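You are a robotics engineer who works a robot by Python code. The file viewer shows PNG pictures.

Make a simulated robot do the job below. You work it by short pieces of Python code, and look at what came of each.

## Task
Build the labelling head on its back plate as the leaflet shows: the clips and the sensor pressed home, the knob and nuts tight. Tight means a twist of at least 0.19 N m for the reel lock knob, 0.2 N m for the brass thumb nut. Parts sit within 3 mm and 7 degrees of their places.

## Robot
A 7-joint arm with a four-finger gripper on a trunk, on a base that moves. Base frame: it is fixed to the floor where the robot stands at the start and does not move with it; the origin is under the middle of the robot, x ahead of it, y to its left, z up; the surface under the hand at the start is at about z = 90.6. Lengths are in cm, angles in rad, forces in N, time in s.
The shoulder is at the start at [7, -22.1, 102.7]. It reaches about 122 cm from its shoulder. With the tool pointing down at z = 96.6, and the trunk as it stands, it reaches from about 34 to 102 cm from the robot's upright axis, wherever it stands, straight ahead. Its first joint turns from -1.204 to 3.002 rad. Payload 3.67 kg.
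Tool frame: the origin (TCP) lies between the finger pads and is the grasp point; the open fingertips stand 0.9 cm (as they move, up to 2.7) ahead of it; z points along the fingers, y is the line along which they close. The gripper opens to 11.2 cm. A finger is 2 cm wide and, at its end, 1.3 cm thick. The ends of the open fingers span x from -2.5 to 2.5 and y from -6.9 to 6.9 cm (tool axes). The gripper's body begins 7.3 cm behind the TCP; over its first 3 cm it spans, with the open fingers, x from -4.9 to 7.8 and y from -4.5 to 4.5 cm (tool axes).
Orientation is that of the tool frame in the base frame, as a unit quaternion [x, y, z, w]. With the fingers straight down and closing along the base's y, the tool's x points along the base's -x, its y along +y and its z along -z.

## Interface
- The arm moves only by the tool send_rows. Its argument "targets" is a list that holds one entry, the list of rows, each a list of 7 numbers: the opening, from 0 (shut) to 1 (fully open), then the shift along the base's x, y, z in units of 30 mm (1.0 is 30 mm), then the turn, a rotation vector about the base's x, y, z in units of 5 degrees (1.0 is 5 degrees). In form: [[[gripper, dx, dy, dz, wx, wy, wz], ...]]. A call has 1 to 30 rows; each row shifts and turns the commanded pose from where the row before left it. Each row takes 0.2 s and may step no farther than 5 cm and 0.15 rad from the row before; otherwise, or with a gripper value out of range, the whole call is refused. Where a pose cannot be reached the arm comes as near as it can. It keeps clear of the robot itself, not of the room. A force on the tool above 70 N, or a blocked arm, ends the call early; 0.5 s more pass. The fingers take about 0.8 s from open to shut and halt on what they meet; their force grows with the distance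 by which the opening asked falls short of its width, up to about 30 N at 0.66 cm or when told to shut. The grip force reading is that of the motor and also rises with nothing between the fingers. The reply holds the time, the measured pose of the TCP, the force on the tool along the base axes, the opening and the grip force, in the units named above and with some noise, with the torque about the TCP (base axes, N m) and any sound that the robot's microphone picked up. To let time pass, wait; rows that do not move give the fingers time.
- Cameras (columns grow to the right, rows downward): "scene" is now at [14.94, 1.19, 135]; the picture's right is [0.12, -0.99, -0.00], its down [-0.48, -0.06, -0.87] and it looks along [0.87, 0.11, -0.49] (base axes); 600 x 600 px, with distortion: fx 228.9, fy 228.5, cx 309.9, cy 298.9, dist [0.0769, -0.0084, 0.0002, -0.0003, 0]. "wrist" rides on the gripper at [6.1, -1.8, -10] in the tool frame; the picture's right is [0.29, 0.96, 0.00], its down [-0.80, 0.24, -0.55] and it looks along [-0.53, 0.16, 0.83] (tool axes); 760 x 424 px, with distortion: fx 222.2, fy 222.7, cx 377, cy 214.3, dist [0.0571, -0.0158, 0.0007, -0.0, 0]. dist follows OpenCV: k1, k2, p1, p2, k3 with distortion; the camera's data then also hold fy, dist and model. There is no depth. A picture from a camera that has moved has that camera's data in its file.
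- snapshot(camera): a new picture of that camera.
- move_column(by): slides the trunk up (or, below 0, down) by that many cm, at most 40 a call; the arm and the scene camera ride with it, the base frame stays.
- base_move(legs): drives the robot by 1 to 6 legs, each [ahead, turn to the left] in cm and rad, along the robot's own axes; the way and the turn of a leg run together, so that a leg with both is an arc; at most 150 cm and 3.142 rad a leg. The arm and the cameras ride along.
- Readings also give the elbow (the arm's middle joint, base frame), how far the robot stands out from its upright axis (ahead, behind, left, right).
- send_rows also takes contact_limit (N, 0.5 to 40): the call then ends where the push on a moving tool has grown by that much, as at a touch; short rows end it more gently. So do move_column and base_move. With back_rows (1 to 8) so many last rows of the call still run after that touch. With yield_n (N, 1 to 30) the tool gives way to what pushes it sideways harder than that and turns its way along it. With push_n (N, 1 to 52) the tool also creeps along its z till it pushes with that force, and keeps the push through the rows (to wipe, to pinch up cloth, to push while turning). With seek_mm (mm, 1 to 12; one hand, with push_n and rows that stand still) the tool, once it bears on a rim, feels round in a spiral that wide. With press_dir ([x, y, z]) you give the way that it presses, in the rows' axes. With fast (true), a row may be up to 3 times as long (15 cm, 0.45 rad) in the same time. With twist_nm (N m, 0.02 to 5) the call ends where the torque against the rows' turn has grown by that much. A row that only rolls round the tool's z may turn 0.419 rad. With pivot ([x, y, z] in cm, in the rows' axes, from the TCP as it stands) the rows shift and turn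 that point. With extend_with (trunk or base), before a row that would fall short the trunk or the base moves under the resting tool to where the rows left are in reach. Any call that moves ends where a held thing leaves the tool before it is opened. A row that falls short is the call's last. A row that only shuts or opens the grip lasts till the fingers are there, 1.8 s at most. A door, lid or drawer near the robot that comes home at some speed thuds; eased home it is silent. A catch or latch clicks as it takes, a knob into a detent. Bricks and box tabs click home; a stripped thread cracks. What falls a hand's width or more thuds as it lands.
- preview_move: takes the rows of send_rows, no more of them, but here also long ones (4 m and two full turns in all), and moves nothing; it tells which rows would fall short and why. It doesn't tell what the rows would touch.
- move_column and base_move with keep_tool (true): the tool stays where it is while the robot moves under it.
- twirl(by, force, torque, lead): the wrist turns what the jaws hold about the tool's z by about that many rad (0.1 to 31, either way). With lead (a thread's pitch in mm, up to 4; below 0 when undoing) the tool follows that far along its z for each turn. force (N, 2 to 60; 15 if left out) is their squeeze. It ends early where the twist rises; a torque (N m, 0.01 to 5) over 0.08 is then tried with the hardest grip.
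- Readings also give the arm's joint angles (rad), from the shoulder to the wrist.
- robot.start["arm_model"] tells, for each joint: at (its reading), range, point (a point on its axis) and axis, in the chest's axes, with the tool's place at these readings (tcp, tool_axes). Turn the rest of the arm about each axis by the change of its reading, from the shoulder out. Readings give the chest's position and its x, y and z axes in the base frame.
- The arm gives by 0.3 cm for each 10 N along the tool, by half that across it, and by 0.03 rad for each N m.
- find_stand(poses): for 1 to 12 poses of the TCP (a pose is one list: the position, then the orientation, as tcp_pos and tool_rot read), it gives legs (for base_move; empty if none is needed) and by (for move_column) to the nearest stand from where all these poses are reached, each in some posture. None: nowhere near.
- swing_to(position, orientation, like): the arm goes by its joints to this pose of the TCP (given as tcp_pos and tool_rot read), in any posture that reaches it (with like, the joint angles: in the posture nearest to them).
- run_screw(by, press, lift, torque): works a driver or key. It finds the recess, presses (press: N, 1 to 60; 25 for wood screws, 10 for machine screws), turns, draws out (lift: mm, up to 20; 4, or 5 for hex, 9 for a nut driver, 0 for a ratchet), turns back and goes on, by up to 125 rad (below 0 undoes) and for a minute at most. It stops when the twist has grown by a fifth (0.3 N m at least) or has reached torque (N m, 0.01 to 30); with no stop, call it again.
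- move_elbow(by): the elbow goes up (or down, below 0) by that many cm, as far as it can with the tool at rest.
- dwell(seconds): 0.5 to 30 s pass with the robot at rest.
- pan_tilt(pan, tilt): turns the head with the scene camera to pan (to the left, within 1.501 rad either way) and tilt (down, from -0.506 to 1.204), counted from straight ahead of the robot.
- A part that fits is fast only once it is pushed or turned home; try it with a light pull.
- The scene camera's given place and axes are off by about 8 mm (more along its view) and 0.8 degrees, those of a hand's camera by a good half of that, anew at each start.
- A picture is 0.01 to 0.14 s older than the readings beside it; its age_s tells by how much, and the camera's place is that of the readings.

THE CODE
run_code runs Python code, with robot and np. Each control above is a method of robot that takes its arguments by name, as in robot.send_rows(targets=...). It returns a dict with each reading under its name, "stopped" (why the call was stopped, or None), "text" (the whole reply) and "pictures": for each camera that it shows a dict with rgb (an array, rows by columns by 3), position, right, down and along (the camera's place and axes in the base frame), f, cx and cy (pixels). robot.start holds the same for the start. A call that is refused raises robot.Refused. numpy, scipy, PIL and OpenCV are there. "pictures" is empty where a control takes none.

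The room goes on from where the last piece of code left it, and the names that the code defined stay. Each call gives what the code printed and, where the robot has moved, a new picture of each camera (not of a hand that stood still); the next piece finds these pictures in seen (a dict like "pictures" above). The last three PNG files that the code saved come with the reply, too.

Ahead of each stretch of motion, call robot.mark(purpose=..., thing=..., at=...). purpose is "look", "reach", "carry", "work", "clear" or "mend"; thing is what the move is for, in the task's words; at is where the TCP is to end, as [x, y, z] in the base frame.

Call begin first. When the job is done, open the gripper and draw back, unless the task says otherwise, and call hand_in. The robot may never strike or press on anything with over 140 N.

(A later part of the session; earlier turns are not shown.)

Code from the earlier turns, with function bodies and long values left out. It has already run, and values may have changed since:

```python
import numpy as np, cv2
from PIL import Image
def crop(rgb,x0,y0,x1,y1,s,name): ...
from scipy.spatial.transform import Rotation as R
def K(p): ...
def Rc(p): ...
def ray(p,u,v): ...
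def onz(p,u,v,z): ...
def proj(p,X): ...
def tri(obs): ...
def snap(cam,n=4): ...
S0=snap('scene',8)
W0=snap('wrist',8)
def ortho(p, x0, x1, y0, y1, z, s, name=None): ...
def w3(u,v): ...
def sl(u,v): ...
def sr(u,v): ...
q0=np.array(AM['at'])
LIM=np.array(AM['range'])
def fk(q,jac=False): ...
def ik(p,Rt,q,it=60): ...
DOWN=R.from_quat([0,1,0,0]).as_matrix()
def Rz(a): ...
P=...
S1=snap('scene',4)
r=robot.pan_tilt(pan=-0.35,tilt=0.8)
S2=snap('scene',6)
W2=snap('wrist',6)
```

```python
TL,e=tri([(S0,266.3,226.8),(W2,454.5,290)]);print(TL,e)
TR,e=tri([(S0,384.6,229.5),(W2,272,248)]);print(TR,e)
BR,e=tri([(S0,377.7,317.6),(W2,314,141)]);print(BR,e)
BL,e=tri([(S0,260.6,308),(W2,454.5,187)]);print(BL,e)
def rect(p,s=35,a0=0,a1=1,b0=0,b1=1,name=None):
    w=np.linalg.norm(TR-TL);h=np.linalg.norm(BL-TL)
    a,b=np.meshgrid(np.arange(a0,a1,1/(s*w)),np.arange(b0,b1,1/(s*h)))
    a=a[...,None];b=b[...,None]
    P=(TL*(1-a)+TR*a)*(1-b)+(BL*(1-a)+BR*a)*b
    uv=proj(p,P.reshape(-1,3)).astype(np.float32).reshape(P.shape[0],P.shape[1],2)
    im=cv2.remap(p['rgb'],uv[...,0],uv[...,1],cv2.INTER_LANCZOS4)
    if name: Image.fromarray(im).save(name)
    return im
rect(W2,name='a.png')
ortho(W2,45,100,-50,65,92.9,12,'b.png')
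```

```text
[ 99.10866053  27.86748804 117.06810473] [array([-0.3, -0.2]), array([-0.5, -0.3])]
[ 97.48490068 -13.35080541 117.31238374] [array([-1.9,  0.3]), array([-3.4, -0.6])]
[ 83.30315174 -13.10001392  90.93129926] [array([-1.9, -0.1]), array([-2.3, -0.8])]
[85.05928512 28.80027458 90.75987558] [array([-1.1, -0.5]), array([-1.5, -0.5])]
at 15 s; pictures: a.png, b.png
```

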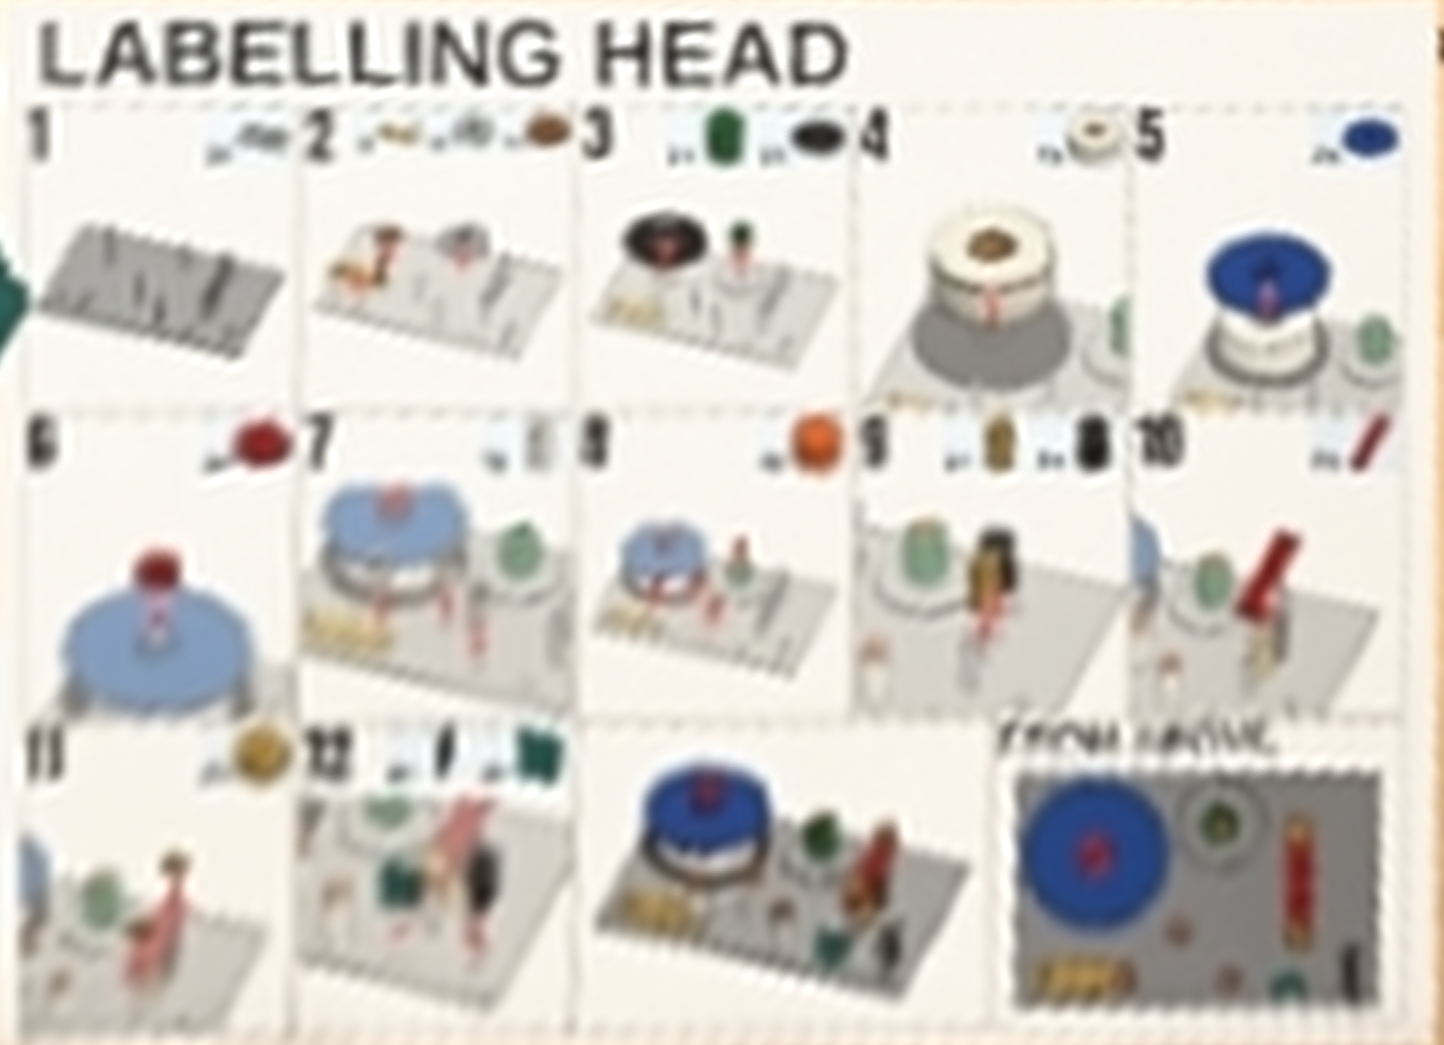

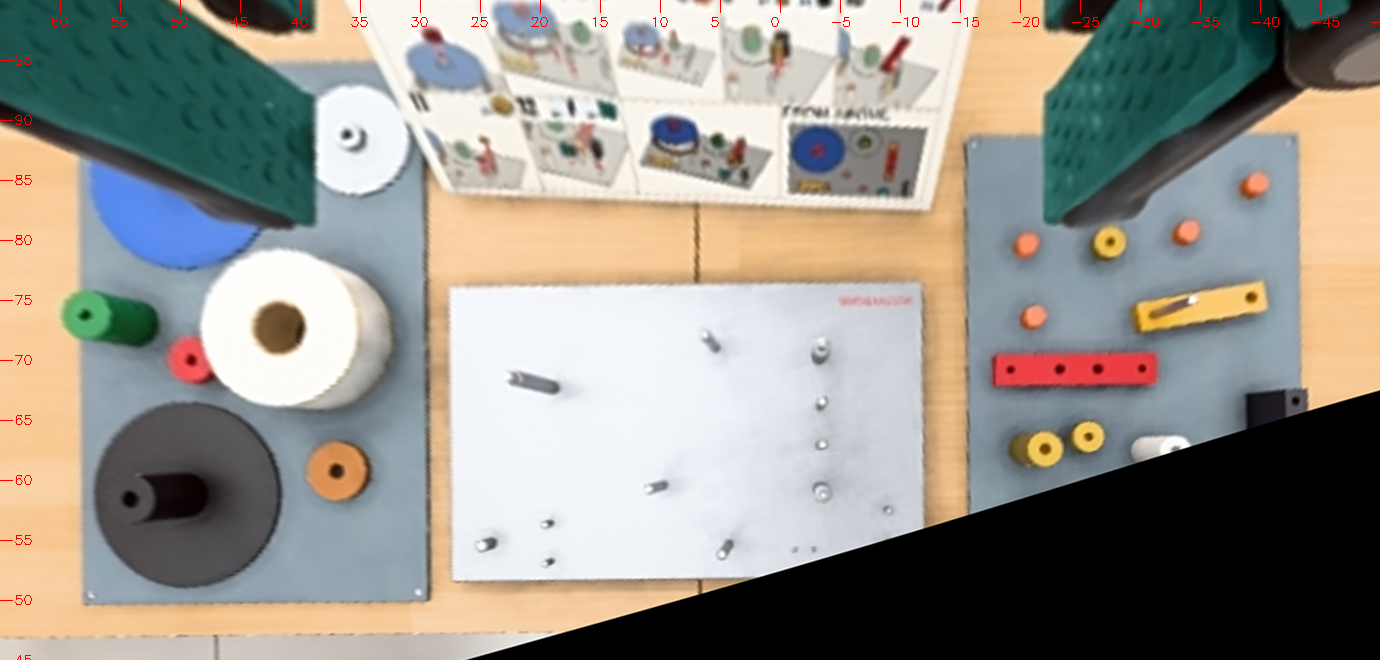

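```python
ST={'r':r,'g':1.0}
def pose(): return np.array(ST['r']['tcp_pos'],float),R.from_quat(ST['r']['tool_rot']).as_matrix()
def upd(r):
    if 'tcp_pos' in r: ST['r']=r
    return r
def show(r=None):
    r=r or ST['r']; Rm=R.from_quat(r['tool_rot']).as_matrix(); rv=np.degrees(R.from_matrix(Rm@DOWN.T).as_euler('xyz'))
    print('t',r['clock'],'stop:',r['stopped'],'| p',r['tcp_pos'],'rpy',rv.round(1),'F',r['ft_force'],'T',r['torque'],'w',r['width'],'gf',r['grasp_force'])
    known=('clock','tcp_pos','tool_rot','ft_force','torque','width','grasp_force','joint angles','elbow','trunk travel','robot x','stands out','chest','head pan')
    for l in r['text'].split('\n'):
        if not l.startswith(known): print('   >',l)
def ORI(yaw=0,pitch=0,roll=0):
    return Rz(np.radians(yaw))@R.from_euler('y',-np.radians(pitch)).as_matrix()@R.from_euler('x',np.radians(roll)).as_matrix()@DOWN
def plan(wps,g=None,v=3.5,w=0.12,blend=3.0,p0=None,R0=None,hold=0):
    # wps: list of (pos, Rm or None[, grip]); corners are rounded, the speed is eased in and out
    if p0 is None: p0,R0=pose()
    Ps=[np.array(p0,float)];Rs=[R0];Gs=[ST['g']]
    for wp in wps:
        Ps.append(np.array(wp[0],float));Rs.append(Rs[-1] if len(wp)<2 or wp[1] is None else wp[1]);Gs.append(wp[2] if len(wp)>2 else (Gs[-1] if g is None else g))
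    rv=[R.from_matrix(Rs[i+1]@Rs[i].T).as_rotvec() for i in range(len(wps))]
    L=np.array([max(np.linalg.norm(Ps[i+1]-Ps[i])/v,np.linalg.norm(rv[i])/w,1e-3) for i in range(len(wps))]); C=np.r_[0,np.cumsum(L)]
    def pos(s): return np.array([np.interp(s,C,np.array(Ps)[:,k]) for k in range(3)])
    def at(s):
        i=min(np.searchsorted(C,s,side='right')-1,len(L)-1); f=(s-C[i])/L[i]
        h=min(blend/v,s,C[-1]-s); p=np.mean([pos(s+h*a) for a in np.linspace(-1,1,9)],0)
        return p,R.from_rotvec(rv[i]*f).as_matrix()@Rs[i],Gs[i]+(Gs[i+1]-Gs[i])*f
    n=max(1,int(np.ceil(C[-1]+(1.3 if C[-1]>1.2 else 0))))
    sp=np.minimum(1,np.minimum((np.arange(n)+1)/2.,(n-np.arange(n))/2.6)); ss=np.cumsum(sp)/sp.sum()*C[-1]
    rows=[];pp,RR=Ps[0],Rs[0]
    for s in ss:
        p,Rm,gg=at(min(s,C[-1])); rows.append([float(np.clip(gg,0,1))]+list((p-pp)/3)+list(np.degrees(R.from_matrix(Rm@RR.T).as_rotvec())/5)); pp,RR=p,Rm
    rows+= [[rows[-1][0],0,0,0,0,0,0]]*hold
    return [[float(x) for x in r_] for r_ in rows]
def send(rows,quiet=False,**kw):
    for i in range(0,len(rows),30):
        r=upd(robot.send_rows(targets=[rows[i:i+30]],**kw))
        if r['stopped']: break
    ST['g']=rows[-1][0]
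    if not quiet or r['stopped']: show(r)
    return r
def go(wps,g=None,v=3.5,w=0.12,blend=3.0,hold=0,quiet=False,**kw):
    return send(plan(wps,g,v,w,blend,hold=hold),quiet,**kw)
PIC={'W0':W0,'W2':W2}
def wshot(name,n=5):
    p=snap('wrist',n); p['tcp'],p['Rt']=pose(); p['width']=ST['r']['width']; PIC[name]=p; return p
W2['tcp'],W2['Rt']=pose()
rows=plan([([82,15,111],ORI(0,35))]); print(len(rows),robot.preview_move(targets=[rows])['text'])
robot.mark(purpose='look',thing='leaflet',at=[82,15,111])
send(rows); print(ST['r']['joint angles'])
A=wshot('LA'); rect(A,name='a.png')
```

```text
12 every row is in reach
t 19.0 stop: None | p [82.04, 14.83, 110.87] rpy [  0.4 -35.   -0.4] F [0.1, -0.2, -0.8] T [0.02, 0.0, -0.04] w 11.19 gf 0.1
   > joints allow a turn about the tool's z of: [1.571, -4.363]
[2.683, -0.127, 0.058, 1.948, 0.14, -0.12, -0.002]
at 19 s; pictures: scene, wrist, a.png
```

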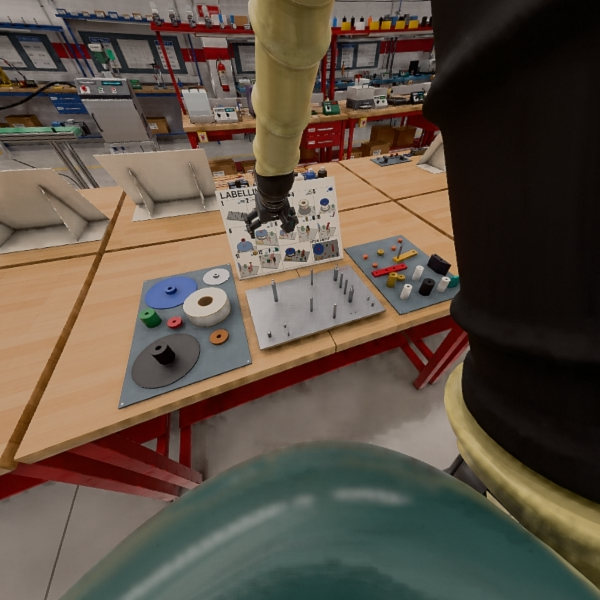

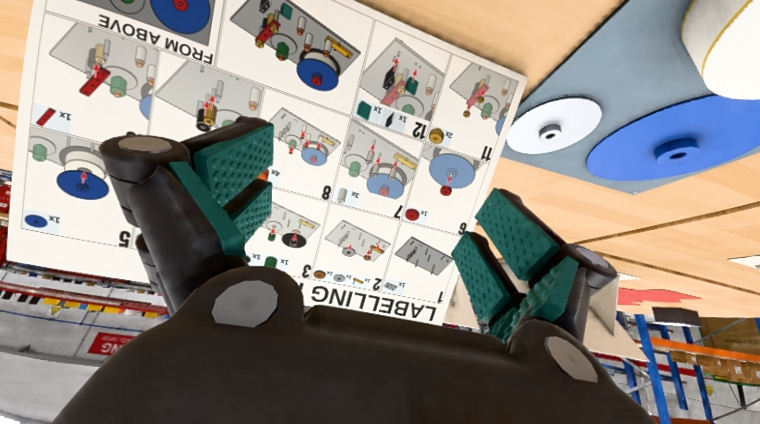

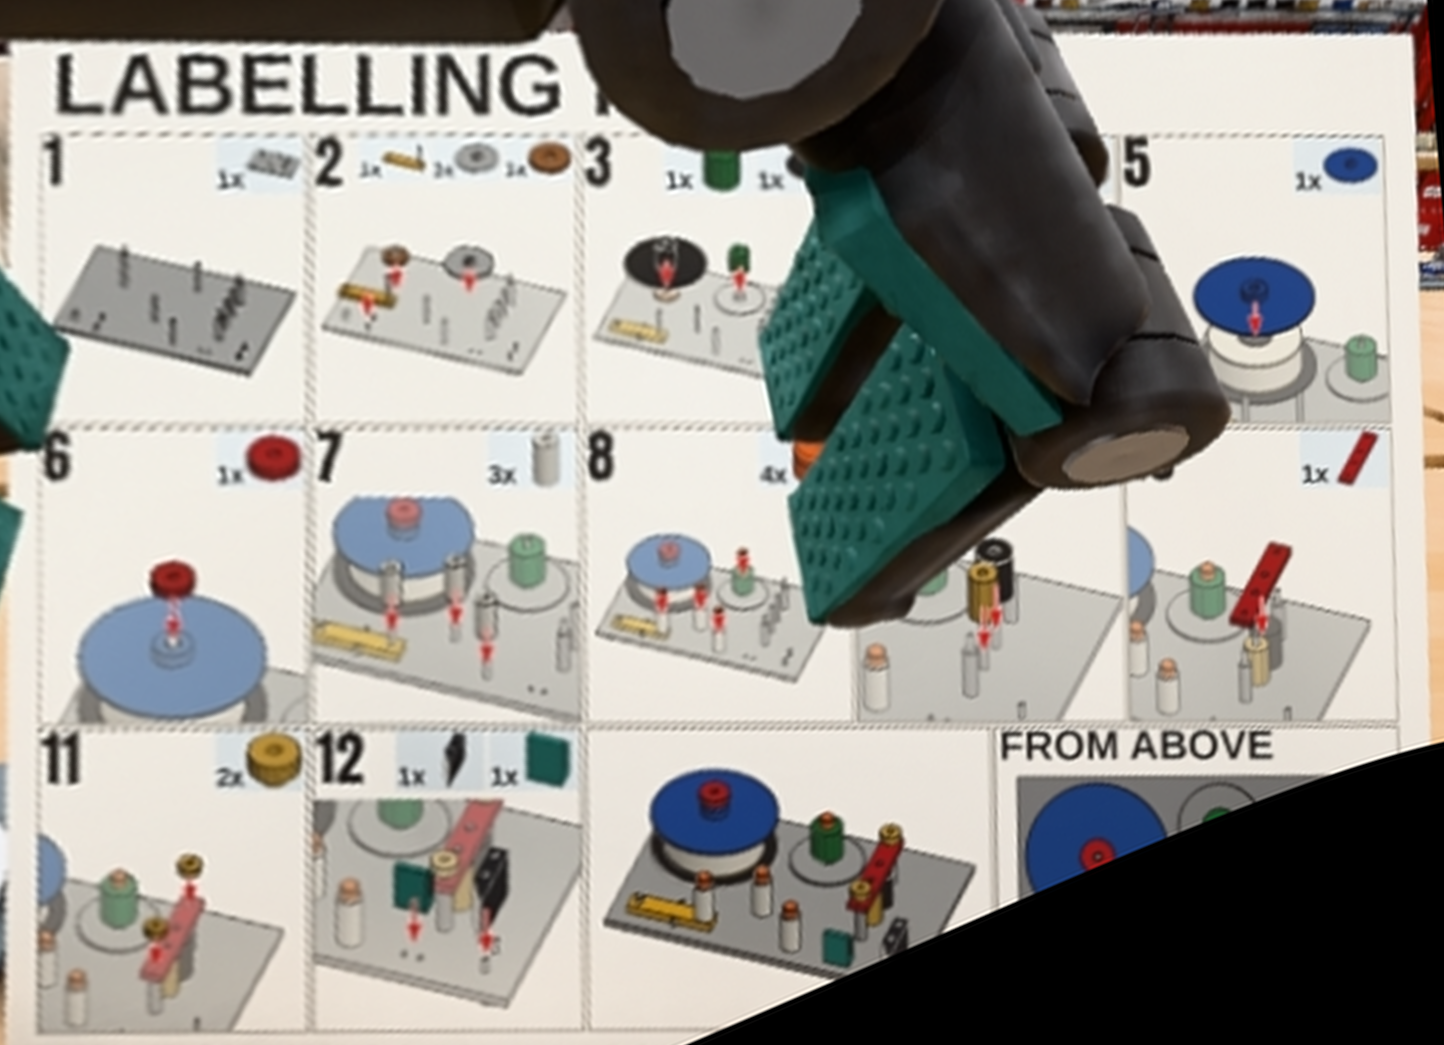

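```python
rect(A,90,0.02,0.42,0.68,1.0,'b.png')
robot.mark(purpose='look',thing='leaflet',at=[82,-5,103.5])
go([([82,-5,103.5],ORI(0,27))]); print(ST['r']['joint angles'])
B=wshot('LB'); rect(B,60,0.38,1,0.35,1.02,name='a.png')
```

```text
t 21.8 stop: None | p [82.09, -4.79, 103.55] rpy [ -0.3 -27.    0.3] F [-0.5, 0.6, 0.3] T [-0.02, -0.02, 0.0] w 11.19 gf 0.1
   > joints allow a turn about the tool's z of: [3.665, -3.84]
[2.566, 0.175, -0.094, 1.88, -0.021, -0.204, -0.188]
at 22 s; pictures: scene, wrist, b.png, a.png
```

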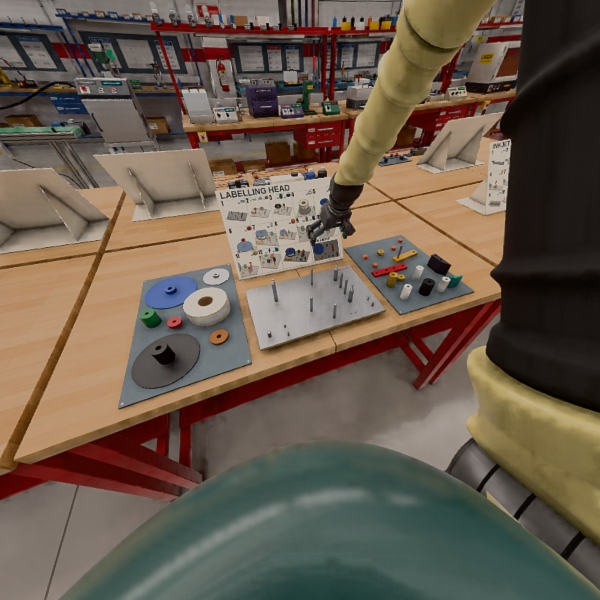

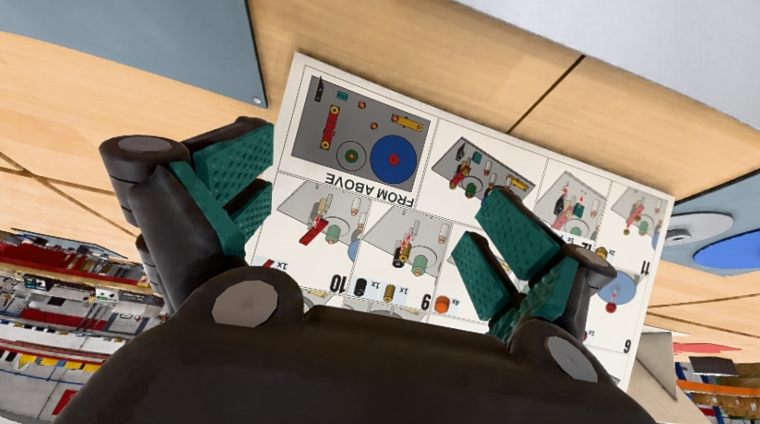

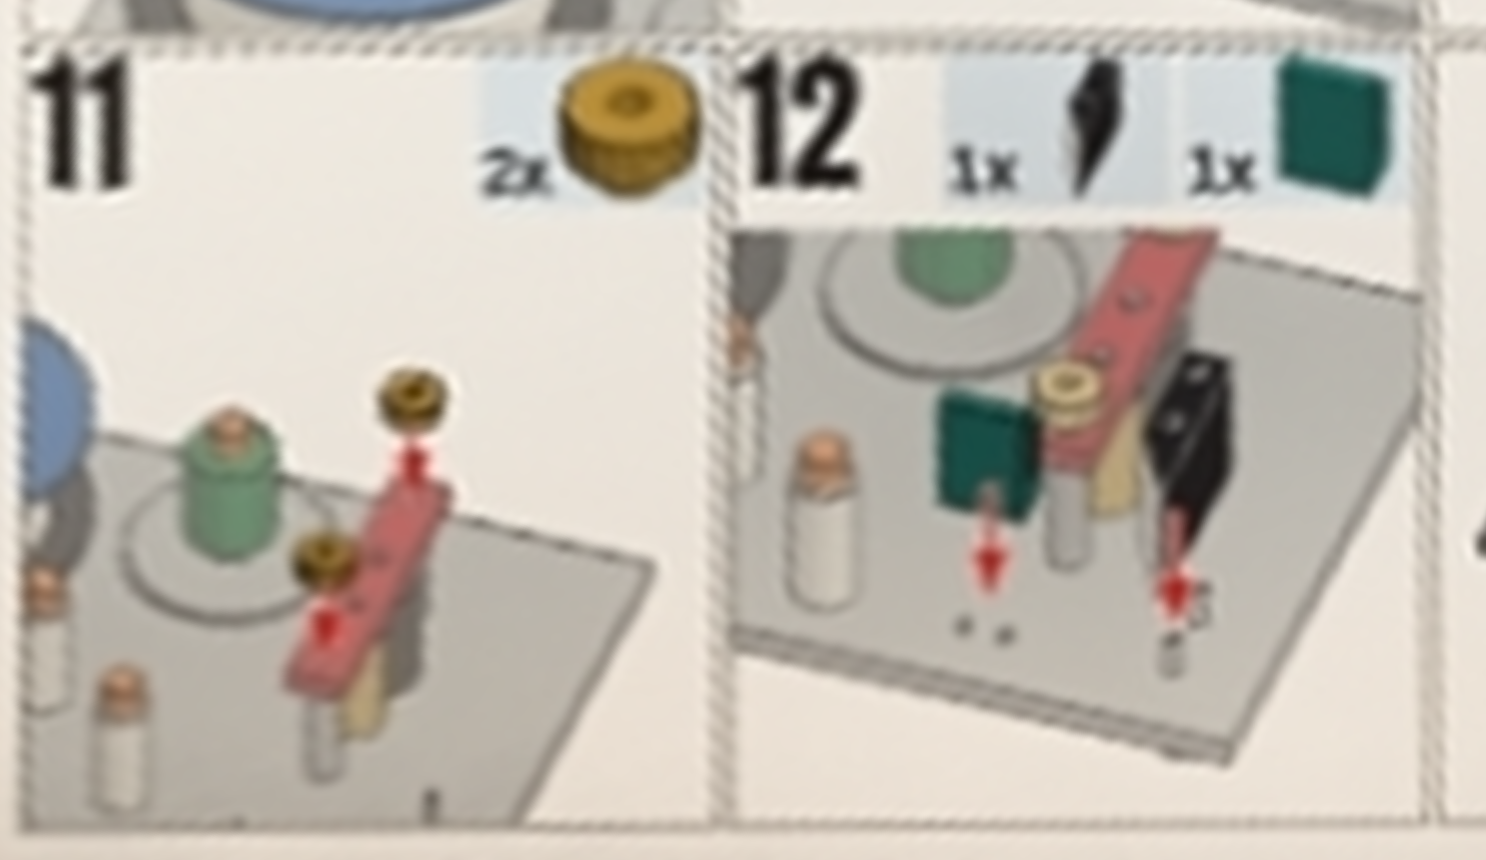

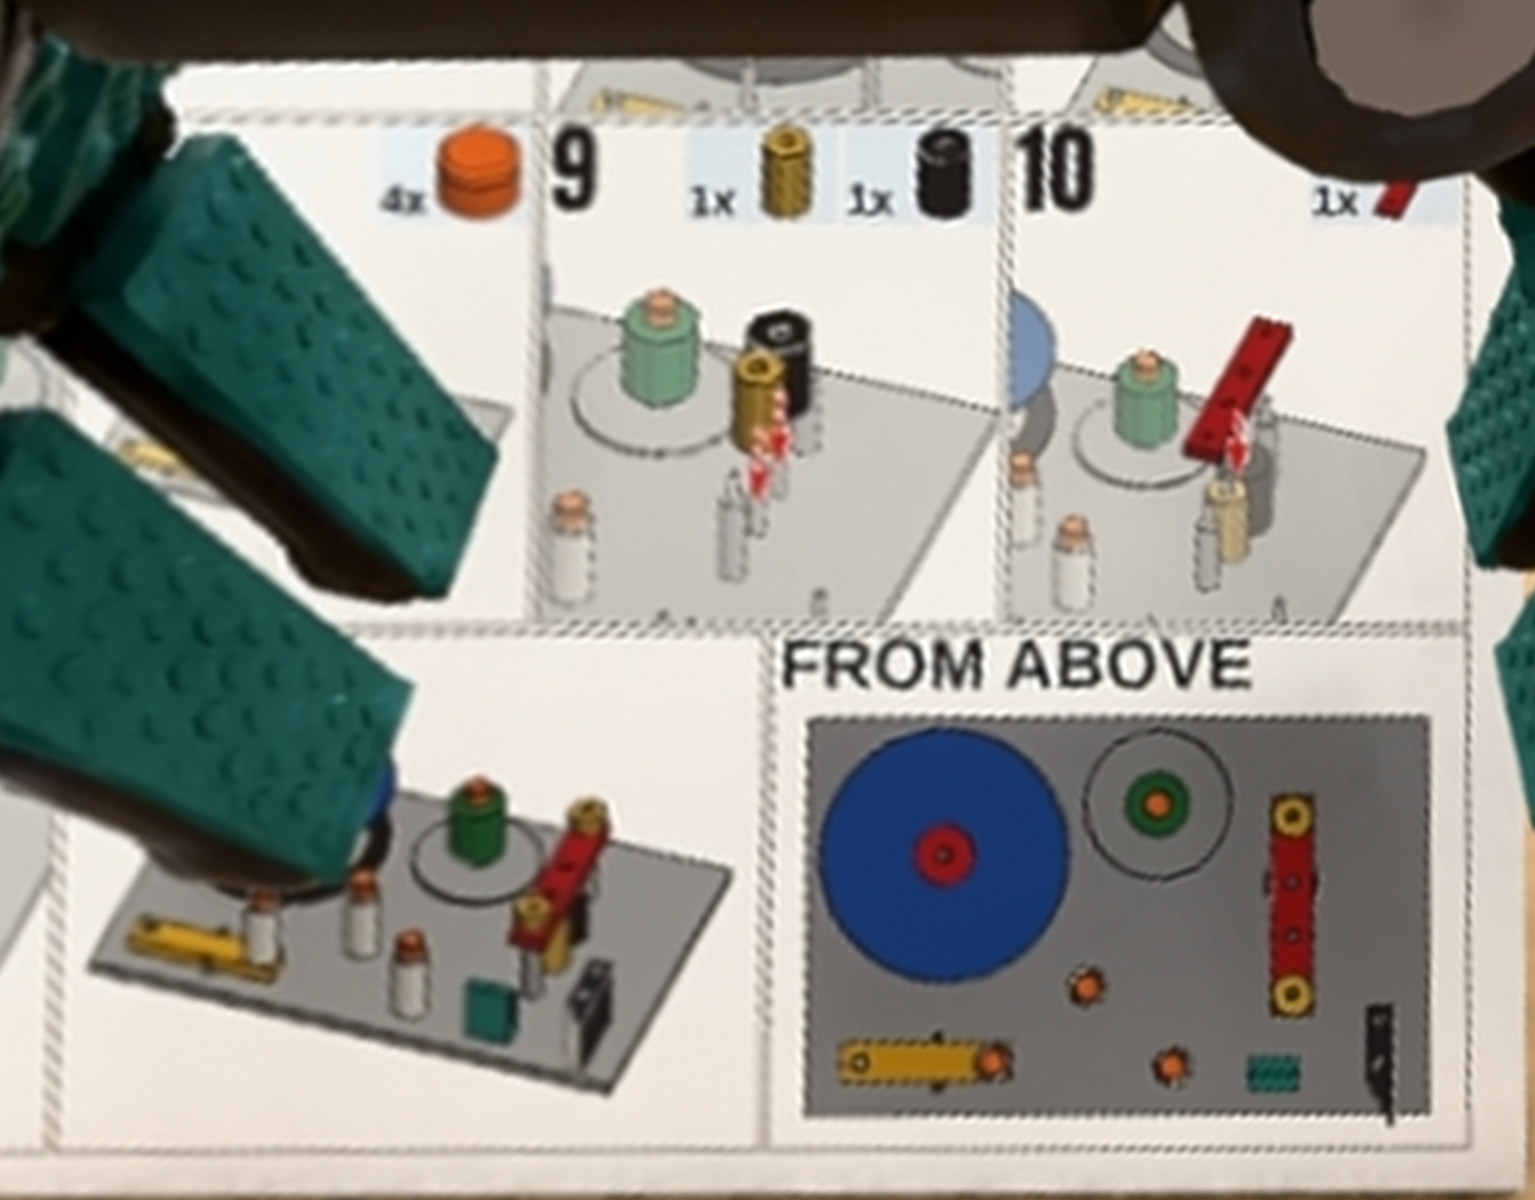

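```python
robot.mark(purpose='reach',thing='yellow dancer arm',at=[75,-38,93.5])
go([([74,-24,112],ORI(45))]); print(ST['r']['joint angles'])
p=wshot('R1'); ortho(p,45,92,-50,10,91.5,22,'a.png')
go([([75,-37.5,103],ORI(99))],g=0.6); print(ST['r']['joint angles'])
p=wshot('R2'); ortho(p,50,92,-50,-10,91.5,25,'b.png')
```

```text
t 23.9 stop: None | p [73.91, -23.97, 112.03] rpy [ 0.1 -0.3 44.7] F [-0.1, -0.6, -0.1] T [-0.01, 0.0, -0.03] w 11.19 gf 0.0
   > joints allow a turn about the tool's z of: [5.061, -2.443]
[2.674, 0.469, -0.15, 1.611, -0.4, -1.004, -0.929]
t 27.5 stop: None | p [74.99, -37.61, 103.03] rpy [-0.2  0.  99.4] F [-0.5, 0.2, -0.7] T [0.02, -0.05, -0.04] w 6.73 gf 0.0
   > joints allow a turn about the tool's z of: [5.934, -1.222]
[2.532, 0.777, -0.012, 1.417, -0.707, -1.066, -1.874]
at 28 s; pictures: scene, wrist, a.png, b.png
```

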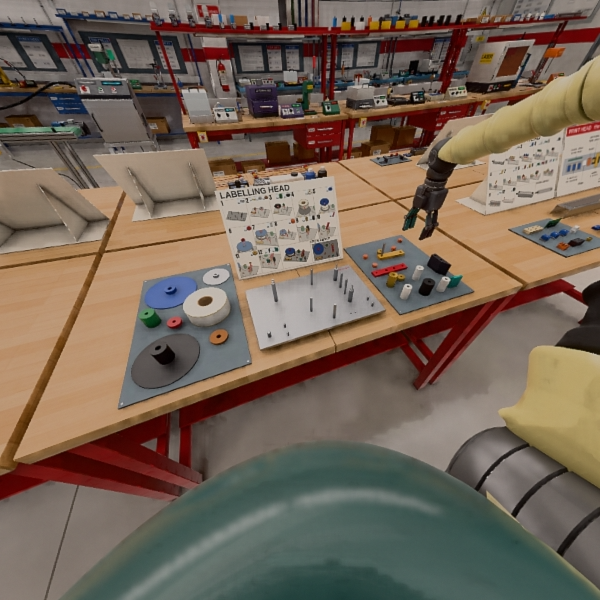

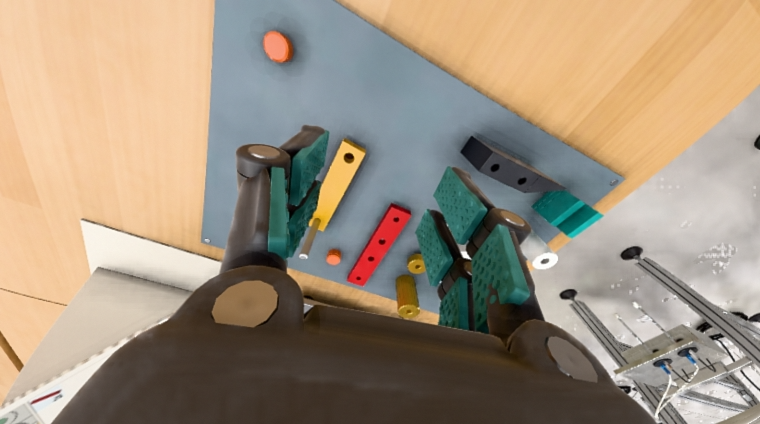

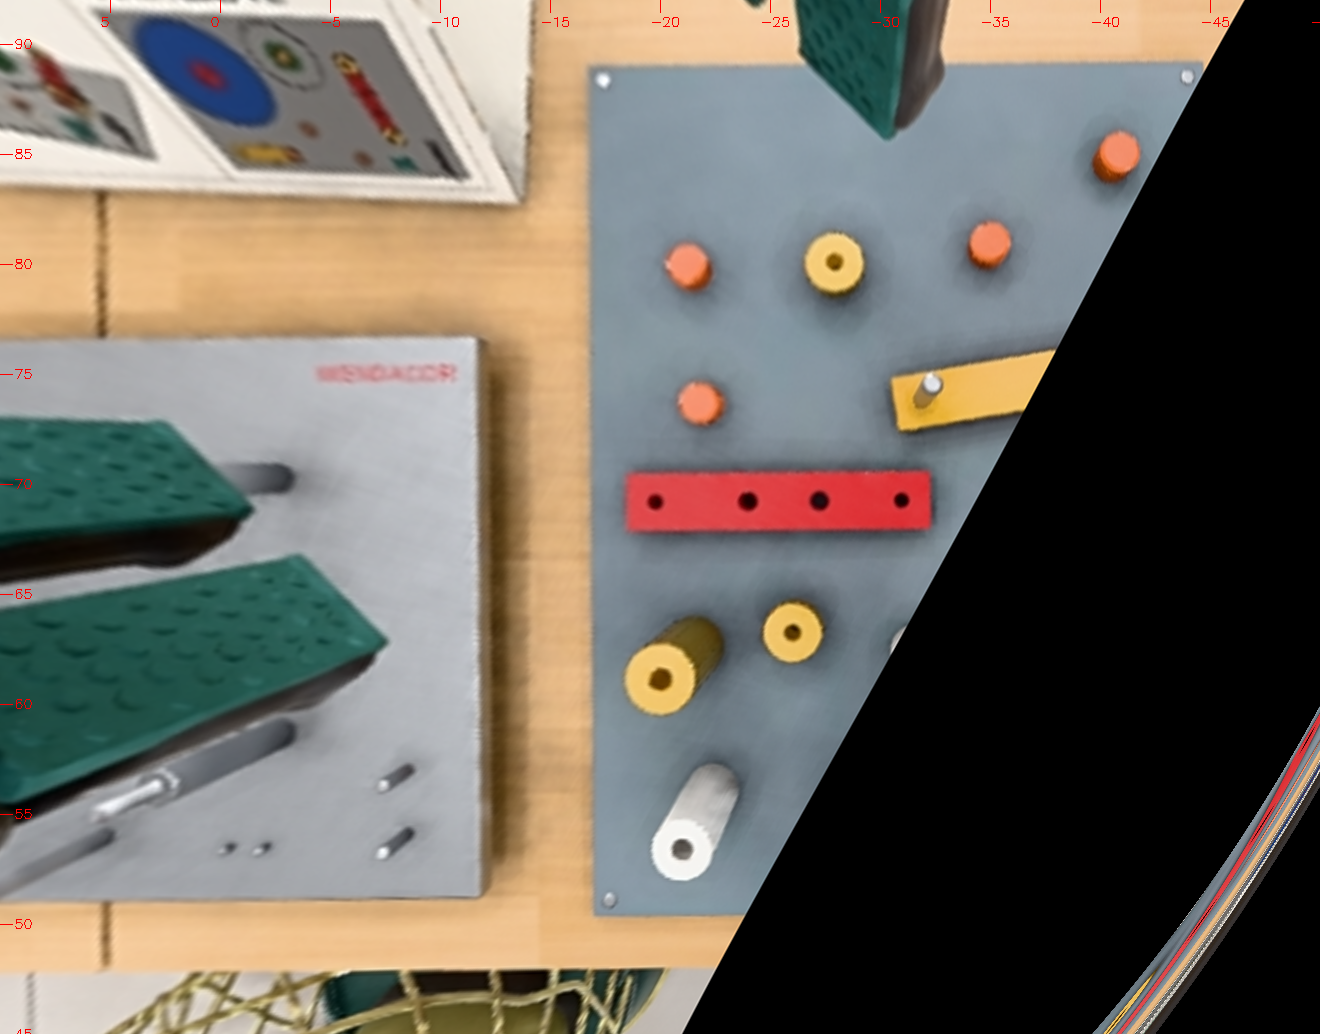

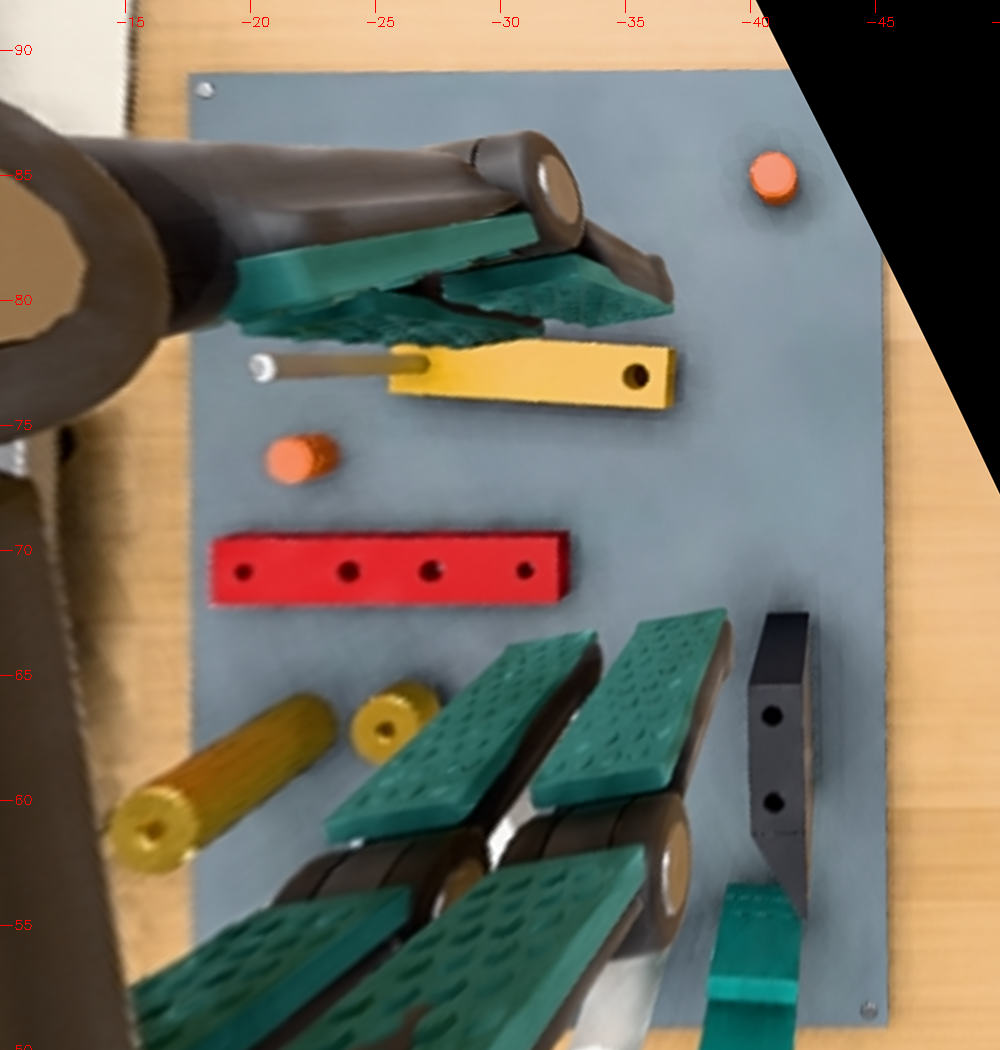

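```python
S3=snap('scene',8)
a=crop(S2['rgb'],335,225,485,320,8,'a.png'); b=crop(S3['rgb'],335,225,485,320,8,'b.png')
p=wshot('R2b'); crop(p['rgb'],200,0,640,330,3,'c.png')
print(np.abs(p['rgb'].astype(int)-PIC['R2']['rgb']).max(), ST['r']['text'])
```

```text
5 clock: 27.5
tcp_pos: [74.99, -37.61, 103.03]
tool_rot: [0.763, -0.647, 0.001, -0.001]
ft_force: [-0.5, 0.2, -0.7]
torque: [0.02, -0.05, -0.04]
width: 6.73
grasp_force: 0.0
joint angles: [2.532, 0.777, -0.012, 1.417, -0.707, -1.066, -1.874]
elbow: [32.2, -28.68, 145.88]
joints allow a turn about the tool's z of: [5.934, -1.222]
trunk travel left (down, up): [-62.5, 21.5]
robot x, y, heading: [1.47, 29.44, -0.012]
stands out: [79.7, 28.0, 30.0, 75.2]
chest position: [1.63, 29.71, 117.78]
chest axes: [[1.0, -0.0073, -0.0002], [0.0073, 1.0, 0.0009], [0.0002, -0.0009, 1.0]]
head pan, tilt: [-0.351, 0.799]
at 28 s; pictures: a.png, b.png, c.png
```

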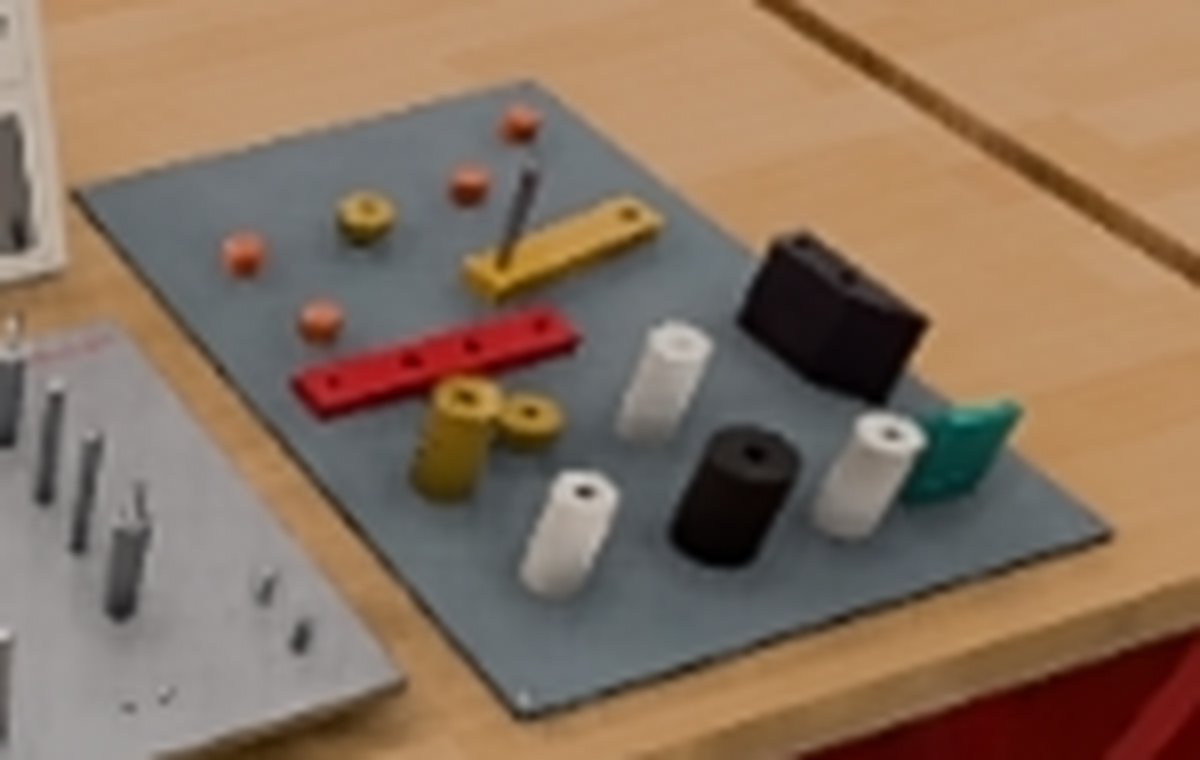

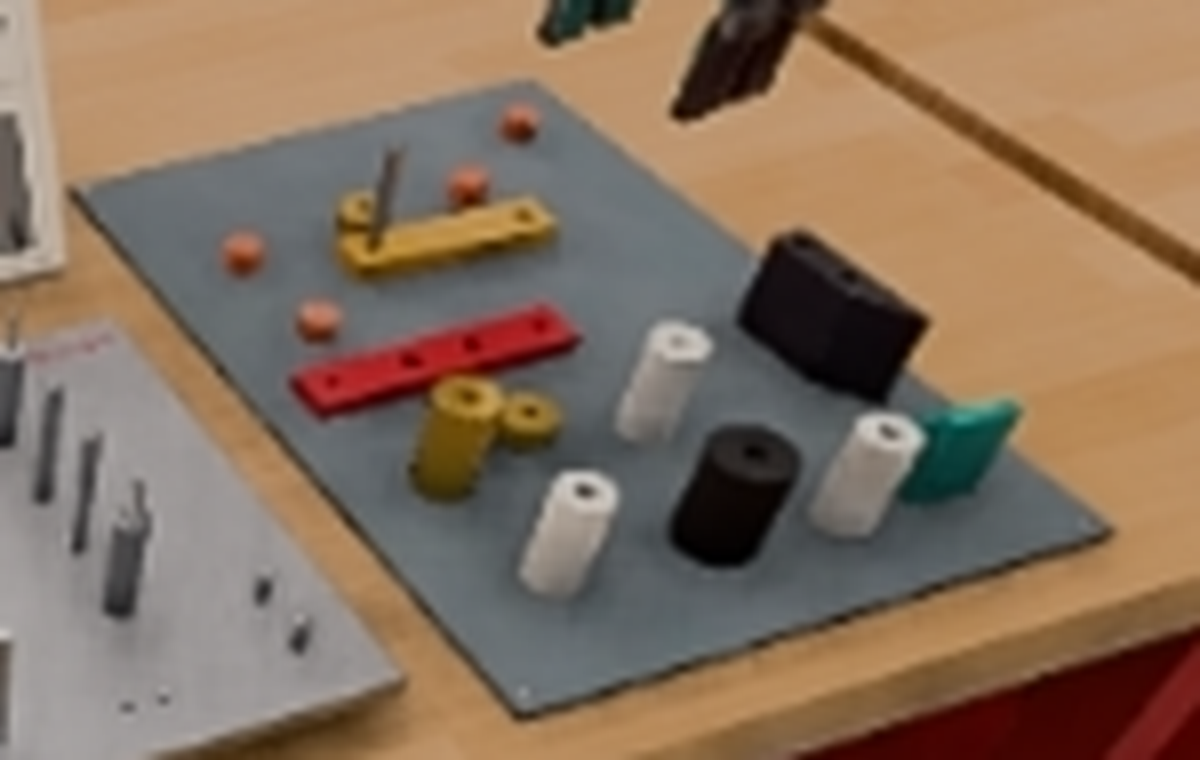

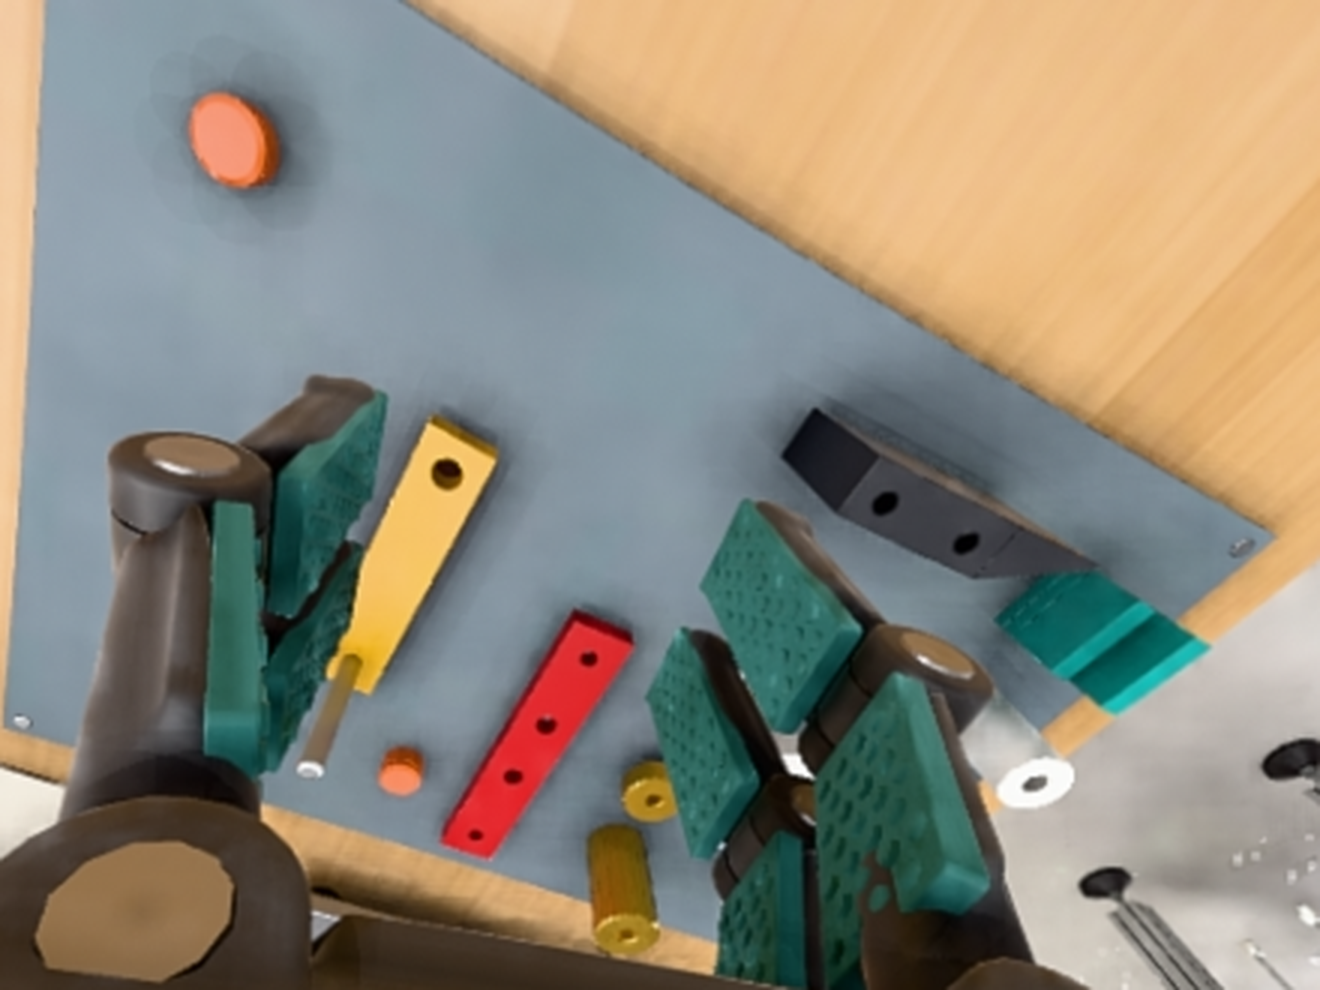

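```python
from scipy.optimize import least_squares
from scipy.ndimage import map_coordinates, gaussian_filter1d
HE=np.zeros(6)
def cal(p,he=None):
    he=HE if he is None else he
    q=dict(p); M=Rc(p); U,_,Vt=np.linalg.svd(M); M=U@Vt; M2=M@R.from_rotvec(he[:3]).as_matrix()
    q['position']=np.array(p['position'])+M@he[3:]; q['right'],q['down'],q['along']=M2.T; return q
def samp(p,P):
    uv=proj(p,P.reshape(-1,3))
    im=p['rgb'].astype(float)
    o=np.stack([map_coordinates(im[...,c],[uv[:,1],uv[:,0]],order=3,mode='nearest') for c in range(3)],1)
    return o.reshape(P.shape[:-1]+(3,))
def circ(p,X,r,dr=None,n=48,it=3,fixr=False,ang=None,ret=False):
    # fit a level circle at height X[2] to the strongest edge near radius r
    c=np.array(X[:2],float); z=X[2]; dr=dr or max(0.25,0.3*r)
    a=np.linspace(0,2*np.pi,n,endpoint=False) if ang is None else np.radians(np.linspace(ang[0],ang[1],n))
    D=np.stack([np.cos(a),np.sin(a)],1)
    for k in range(it):
        rr=np.linspace(max(r-dr,0.02),r+dr,41); P=np.concatenate([c+D[:,None]*rr[None,:,None],np.full((n,41,1),z)],2)
        I=samp(p,P); G=np.linalg.norm(gaussian_filter1d(I,1.5,axis=1,order=1,mode='nearest'),axis=2)
        j=np.clip(G.argmax(1),1,39); i=np.arange(n); den=G[i,j-1]-2*G[i,j]+G[i,j+1]
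        off=np.clip(0.5*(G[i,j-1]-G[i,j+1])/np.where(den<-1e-9,den,-1e9),-1,1); re=rr[j]+off*(rr[1]-rr[0]); E=c+D*re[:,None]
        wt=np.minimum(G[i,j]/np.median(G[i,j]),1)
        s=least_squares(lambda x:(np.linalg.norm(E-x[:2],axis=1)-(r if fixr else x[2]))*wt,np.r_[c,r],loss='cauchy',f_scale=0.025)
        c=s.x[:2]; r=r if fixr else s.x[2]; dr=max(dr*0.7,0.14)
    res=np.median(np.abs(np.linalg.norm(E-c,axis=1)-r))
    return (np.r_[c,z],r,res,E) if ret else (np.r_[c,z],r,res)
def patch(p,X,h,s,circles=(),lab=''):
    n=int(2*h*s); g=h-(np.arange(n)+.5)/s; Xg,Yg=np.meshgrid(X[0]+g,X[1]+g,indexing='ij')
    uv=proj(p,np.stack([Xg.ravel(),Yg.ravel(),np.full(n*n,X[2])],1)).astype(np.float32)
    im=np.ascontiguousarray(cv2.remap(p['rgb'],uv[:,0].reshape(n,n),uv[:,1].reshape(n,n),cv2.INTER_CUBIC))
    for C,r in circles:
        for a in np.linspace(0,2*np.pi,24,endpoint=False):
            cv2.circle(im,(int((X[1]+h-C[1]-r*np.sin(a))*s),int((X[0]+h-C[0]-r*np.cos(a))*s)),1,(0,255,0),-1)
    cv2.putText(im,lab,(2,12),0,.42,(255,0,255),1); return im
def sheet(ims,cols,name):
    h=max(i.shape[0] for i in ims);w=max(i.shape[1] for i in ims); rows=-(-len(ims)//cols); o=np.zeros((rows*h,cols*w,3),np.uint8)
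    for k,i in enumerate(ims): o[k//cols*h:k//cols*h+i.shape[0],k%cols*w:k%cols*w+i.shape[1]]=i
    Image.fromarray(o).save(name)
OBS={}  # (view,feature)->(u,v)
FT={}   # feature -> (X, r)
def blob(p,X,h,dark=True):
    s=20; im=patch(p,X,h,s).astype(float)[14:]; g=im.max(2) if dark else -im.mean(2); g=cv2.GaussianBlur(g,(0,0),4)
    i,j=np.unravel_index(g.argmin(),g.shape); return np.array([X[0]+h-(i+14.5)/s,X[1]+h-(j+.5)/s,X[2]])
init={'br1':([69.2,-19.9,92.0],.36),'br2':([69.2,-24,92.0],.42),'br3':([69.2,-27.2,92.0],.42),'br4':([69.2,-30.9,92.0],.36),
'nutA':([63.4,-26.1,93.0],.38),'nutB':([79.4,-27.9,93.0],.38),'brass':([62.2,-21.7,96.0],.42),'wh1':([55.9,-22.4,96],.42),'wh2':([61.9,-31.7,96],.42),
'pe1':([66.1,-41.3,96],.33),'pe2':([63.2,-41.3,96],.33),
'cl1':([73.4,-22.1,92.4],.9),'cl2':([79.4,-21.5,92.4],.9),'cl3':([80.5,-34.8,92.4],.9),'cl4':([84.4,-40.6,92.4],.9),
'm1':([88.5,-17.4,91],.3),'m2':([88.6,-44,91],.3),'m3':([51,-17.7,91],.3),'m4':([51,-44.6,91],.3)}
vis={'W0':'br1 br2 br3 br4 nutA nutB brass wh1 wh2 pe1 pe2 cl1 cl2 cl3 cl4','W2':'br1 br2 br3 br4 nutA nutB brass cl1 cl2 cl3 cl4','R1':'br1 br2 br3 br4 nutA nutB brass wh1 cl1 cl2 cl3 cl4','R2':'br1 br2 br3 br4 nutA brass pe1 pe2 cl1 cl4'}
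ims=[]
for v,fs in vis.items():
    p=cal(PIC[v])
    for f in fs.split():
        X,r=init[f]; X0=blob(p,X,1.3) if r<.5 and f[0]!='m' else X
        C,rr,res=circ(p,X0,r,dr=.3 if r<.5 else .6,it=4); OBS[v,f]=proj(p,C)[0]; FT[f]=(np.array(X,float),r)
        ims.append(patch(p,X,1.8,38,[(C,rr)],'%s %s %.2f'%(v,f,rr)))
sheet(ims,10,'a.png')
```

```text
at 28 s; pictures: a.png
```

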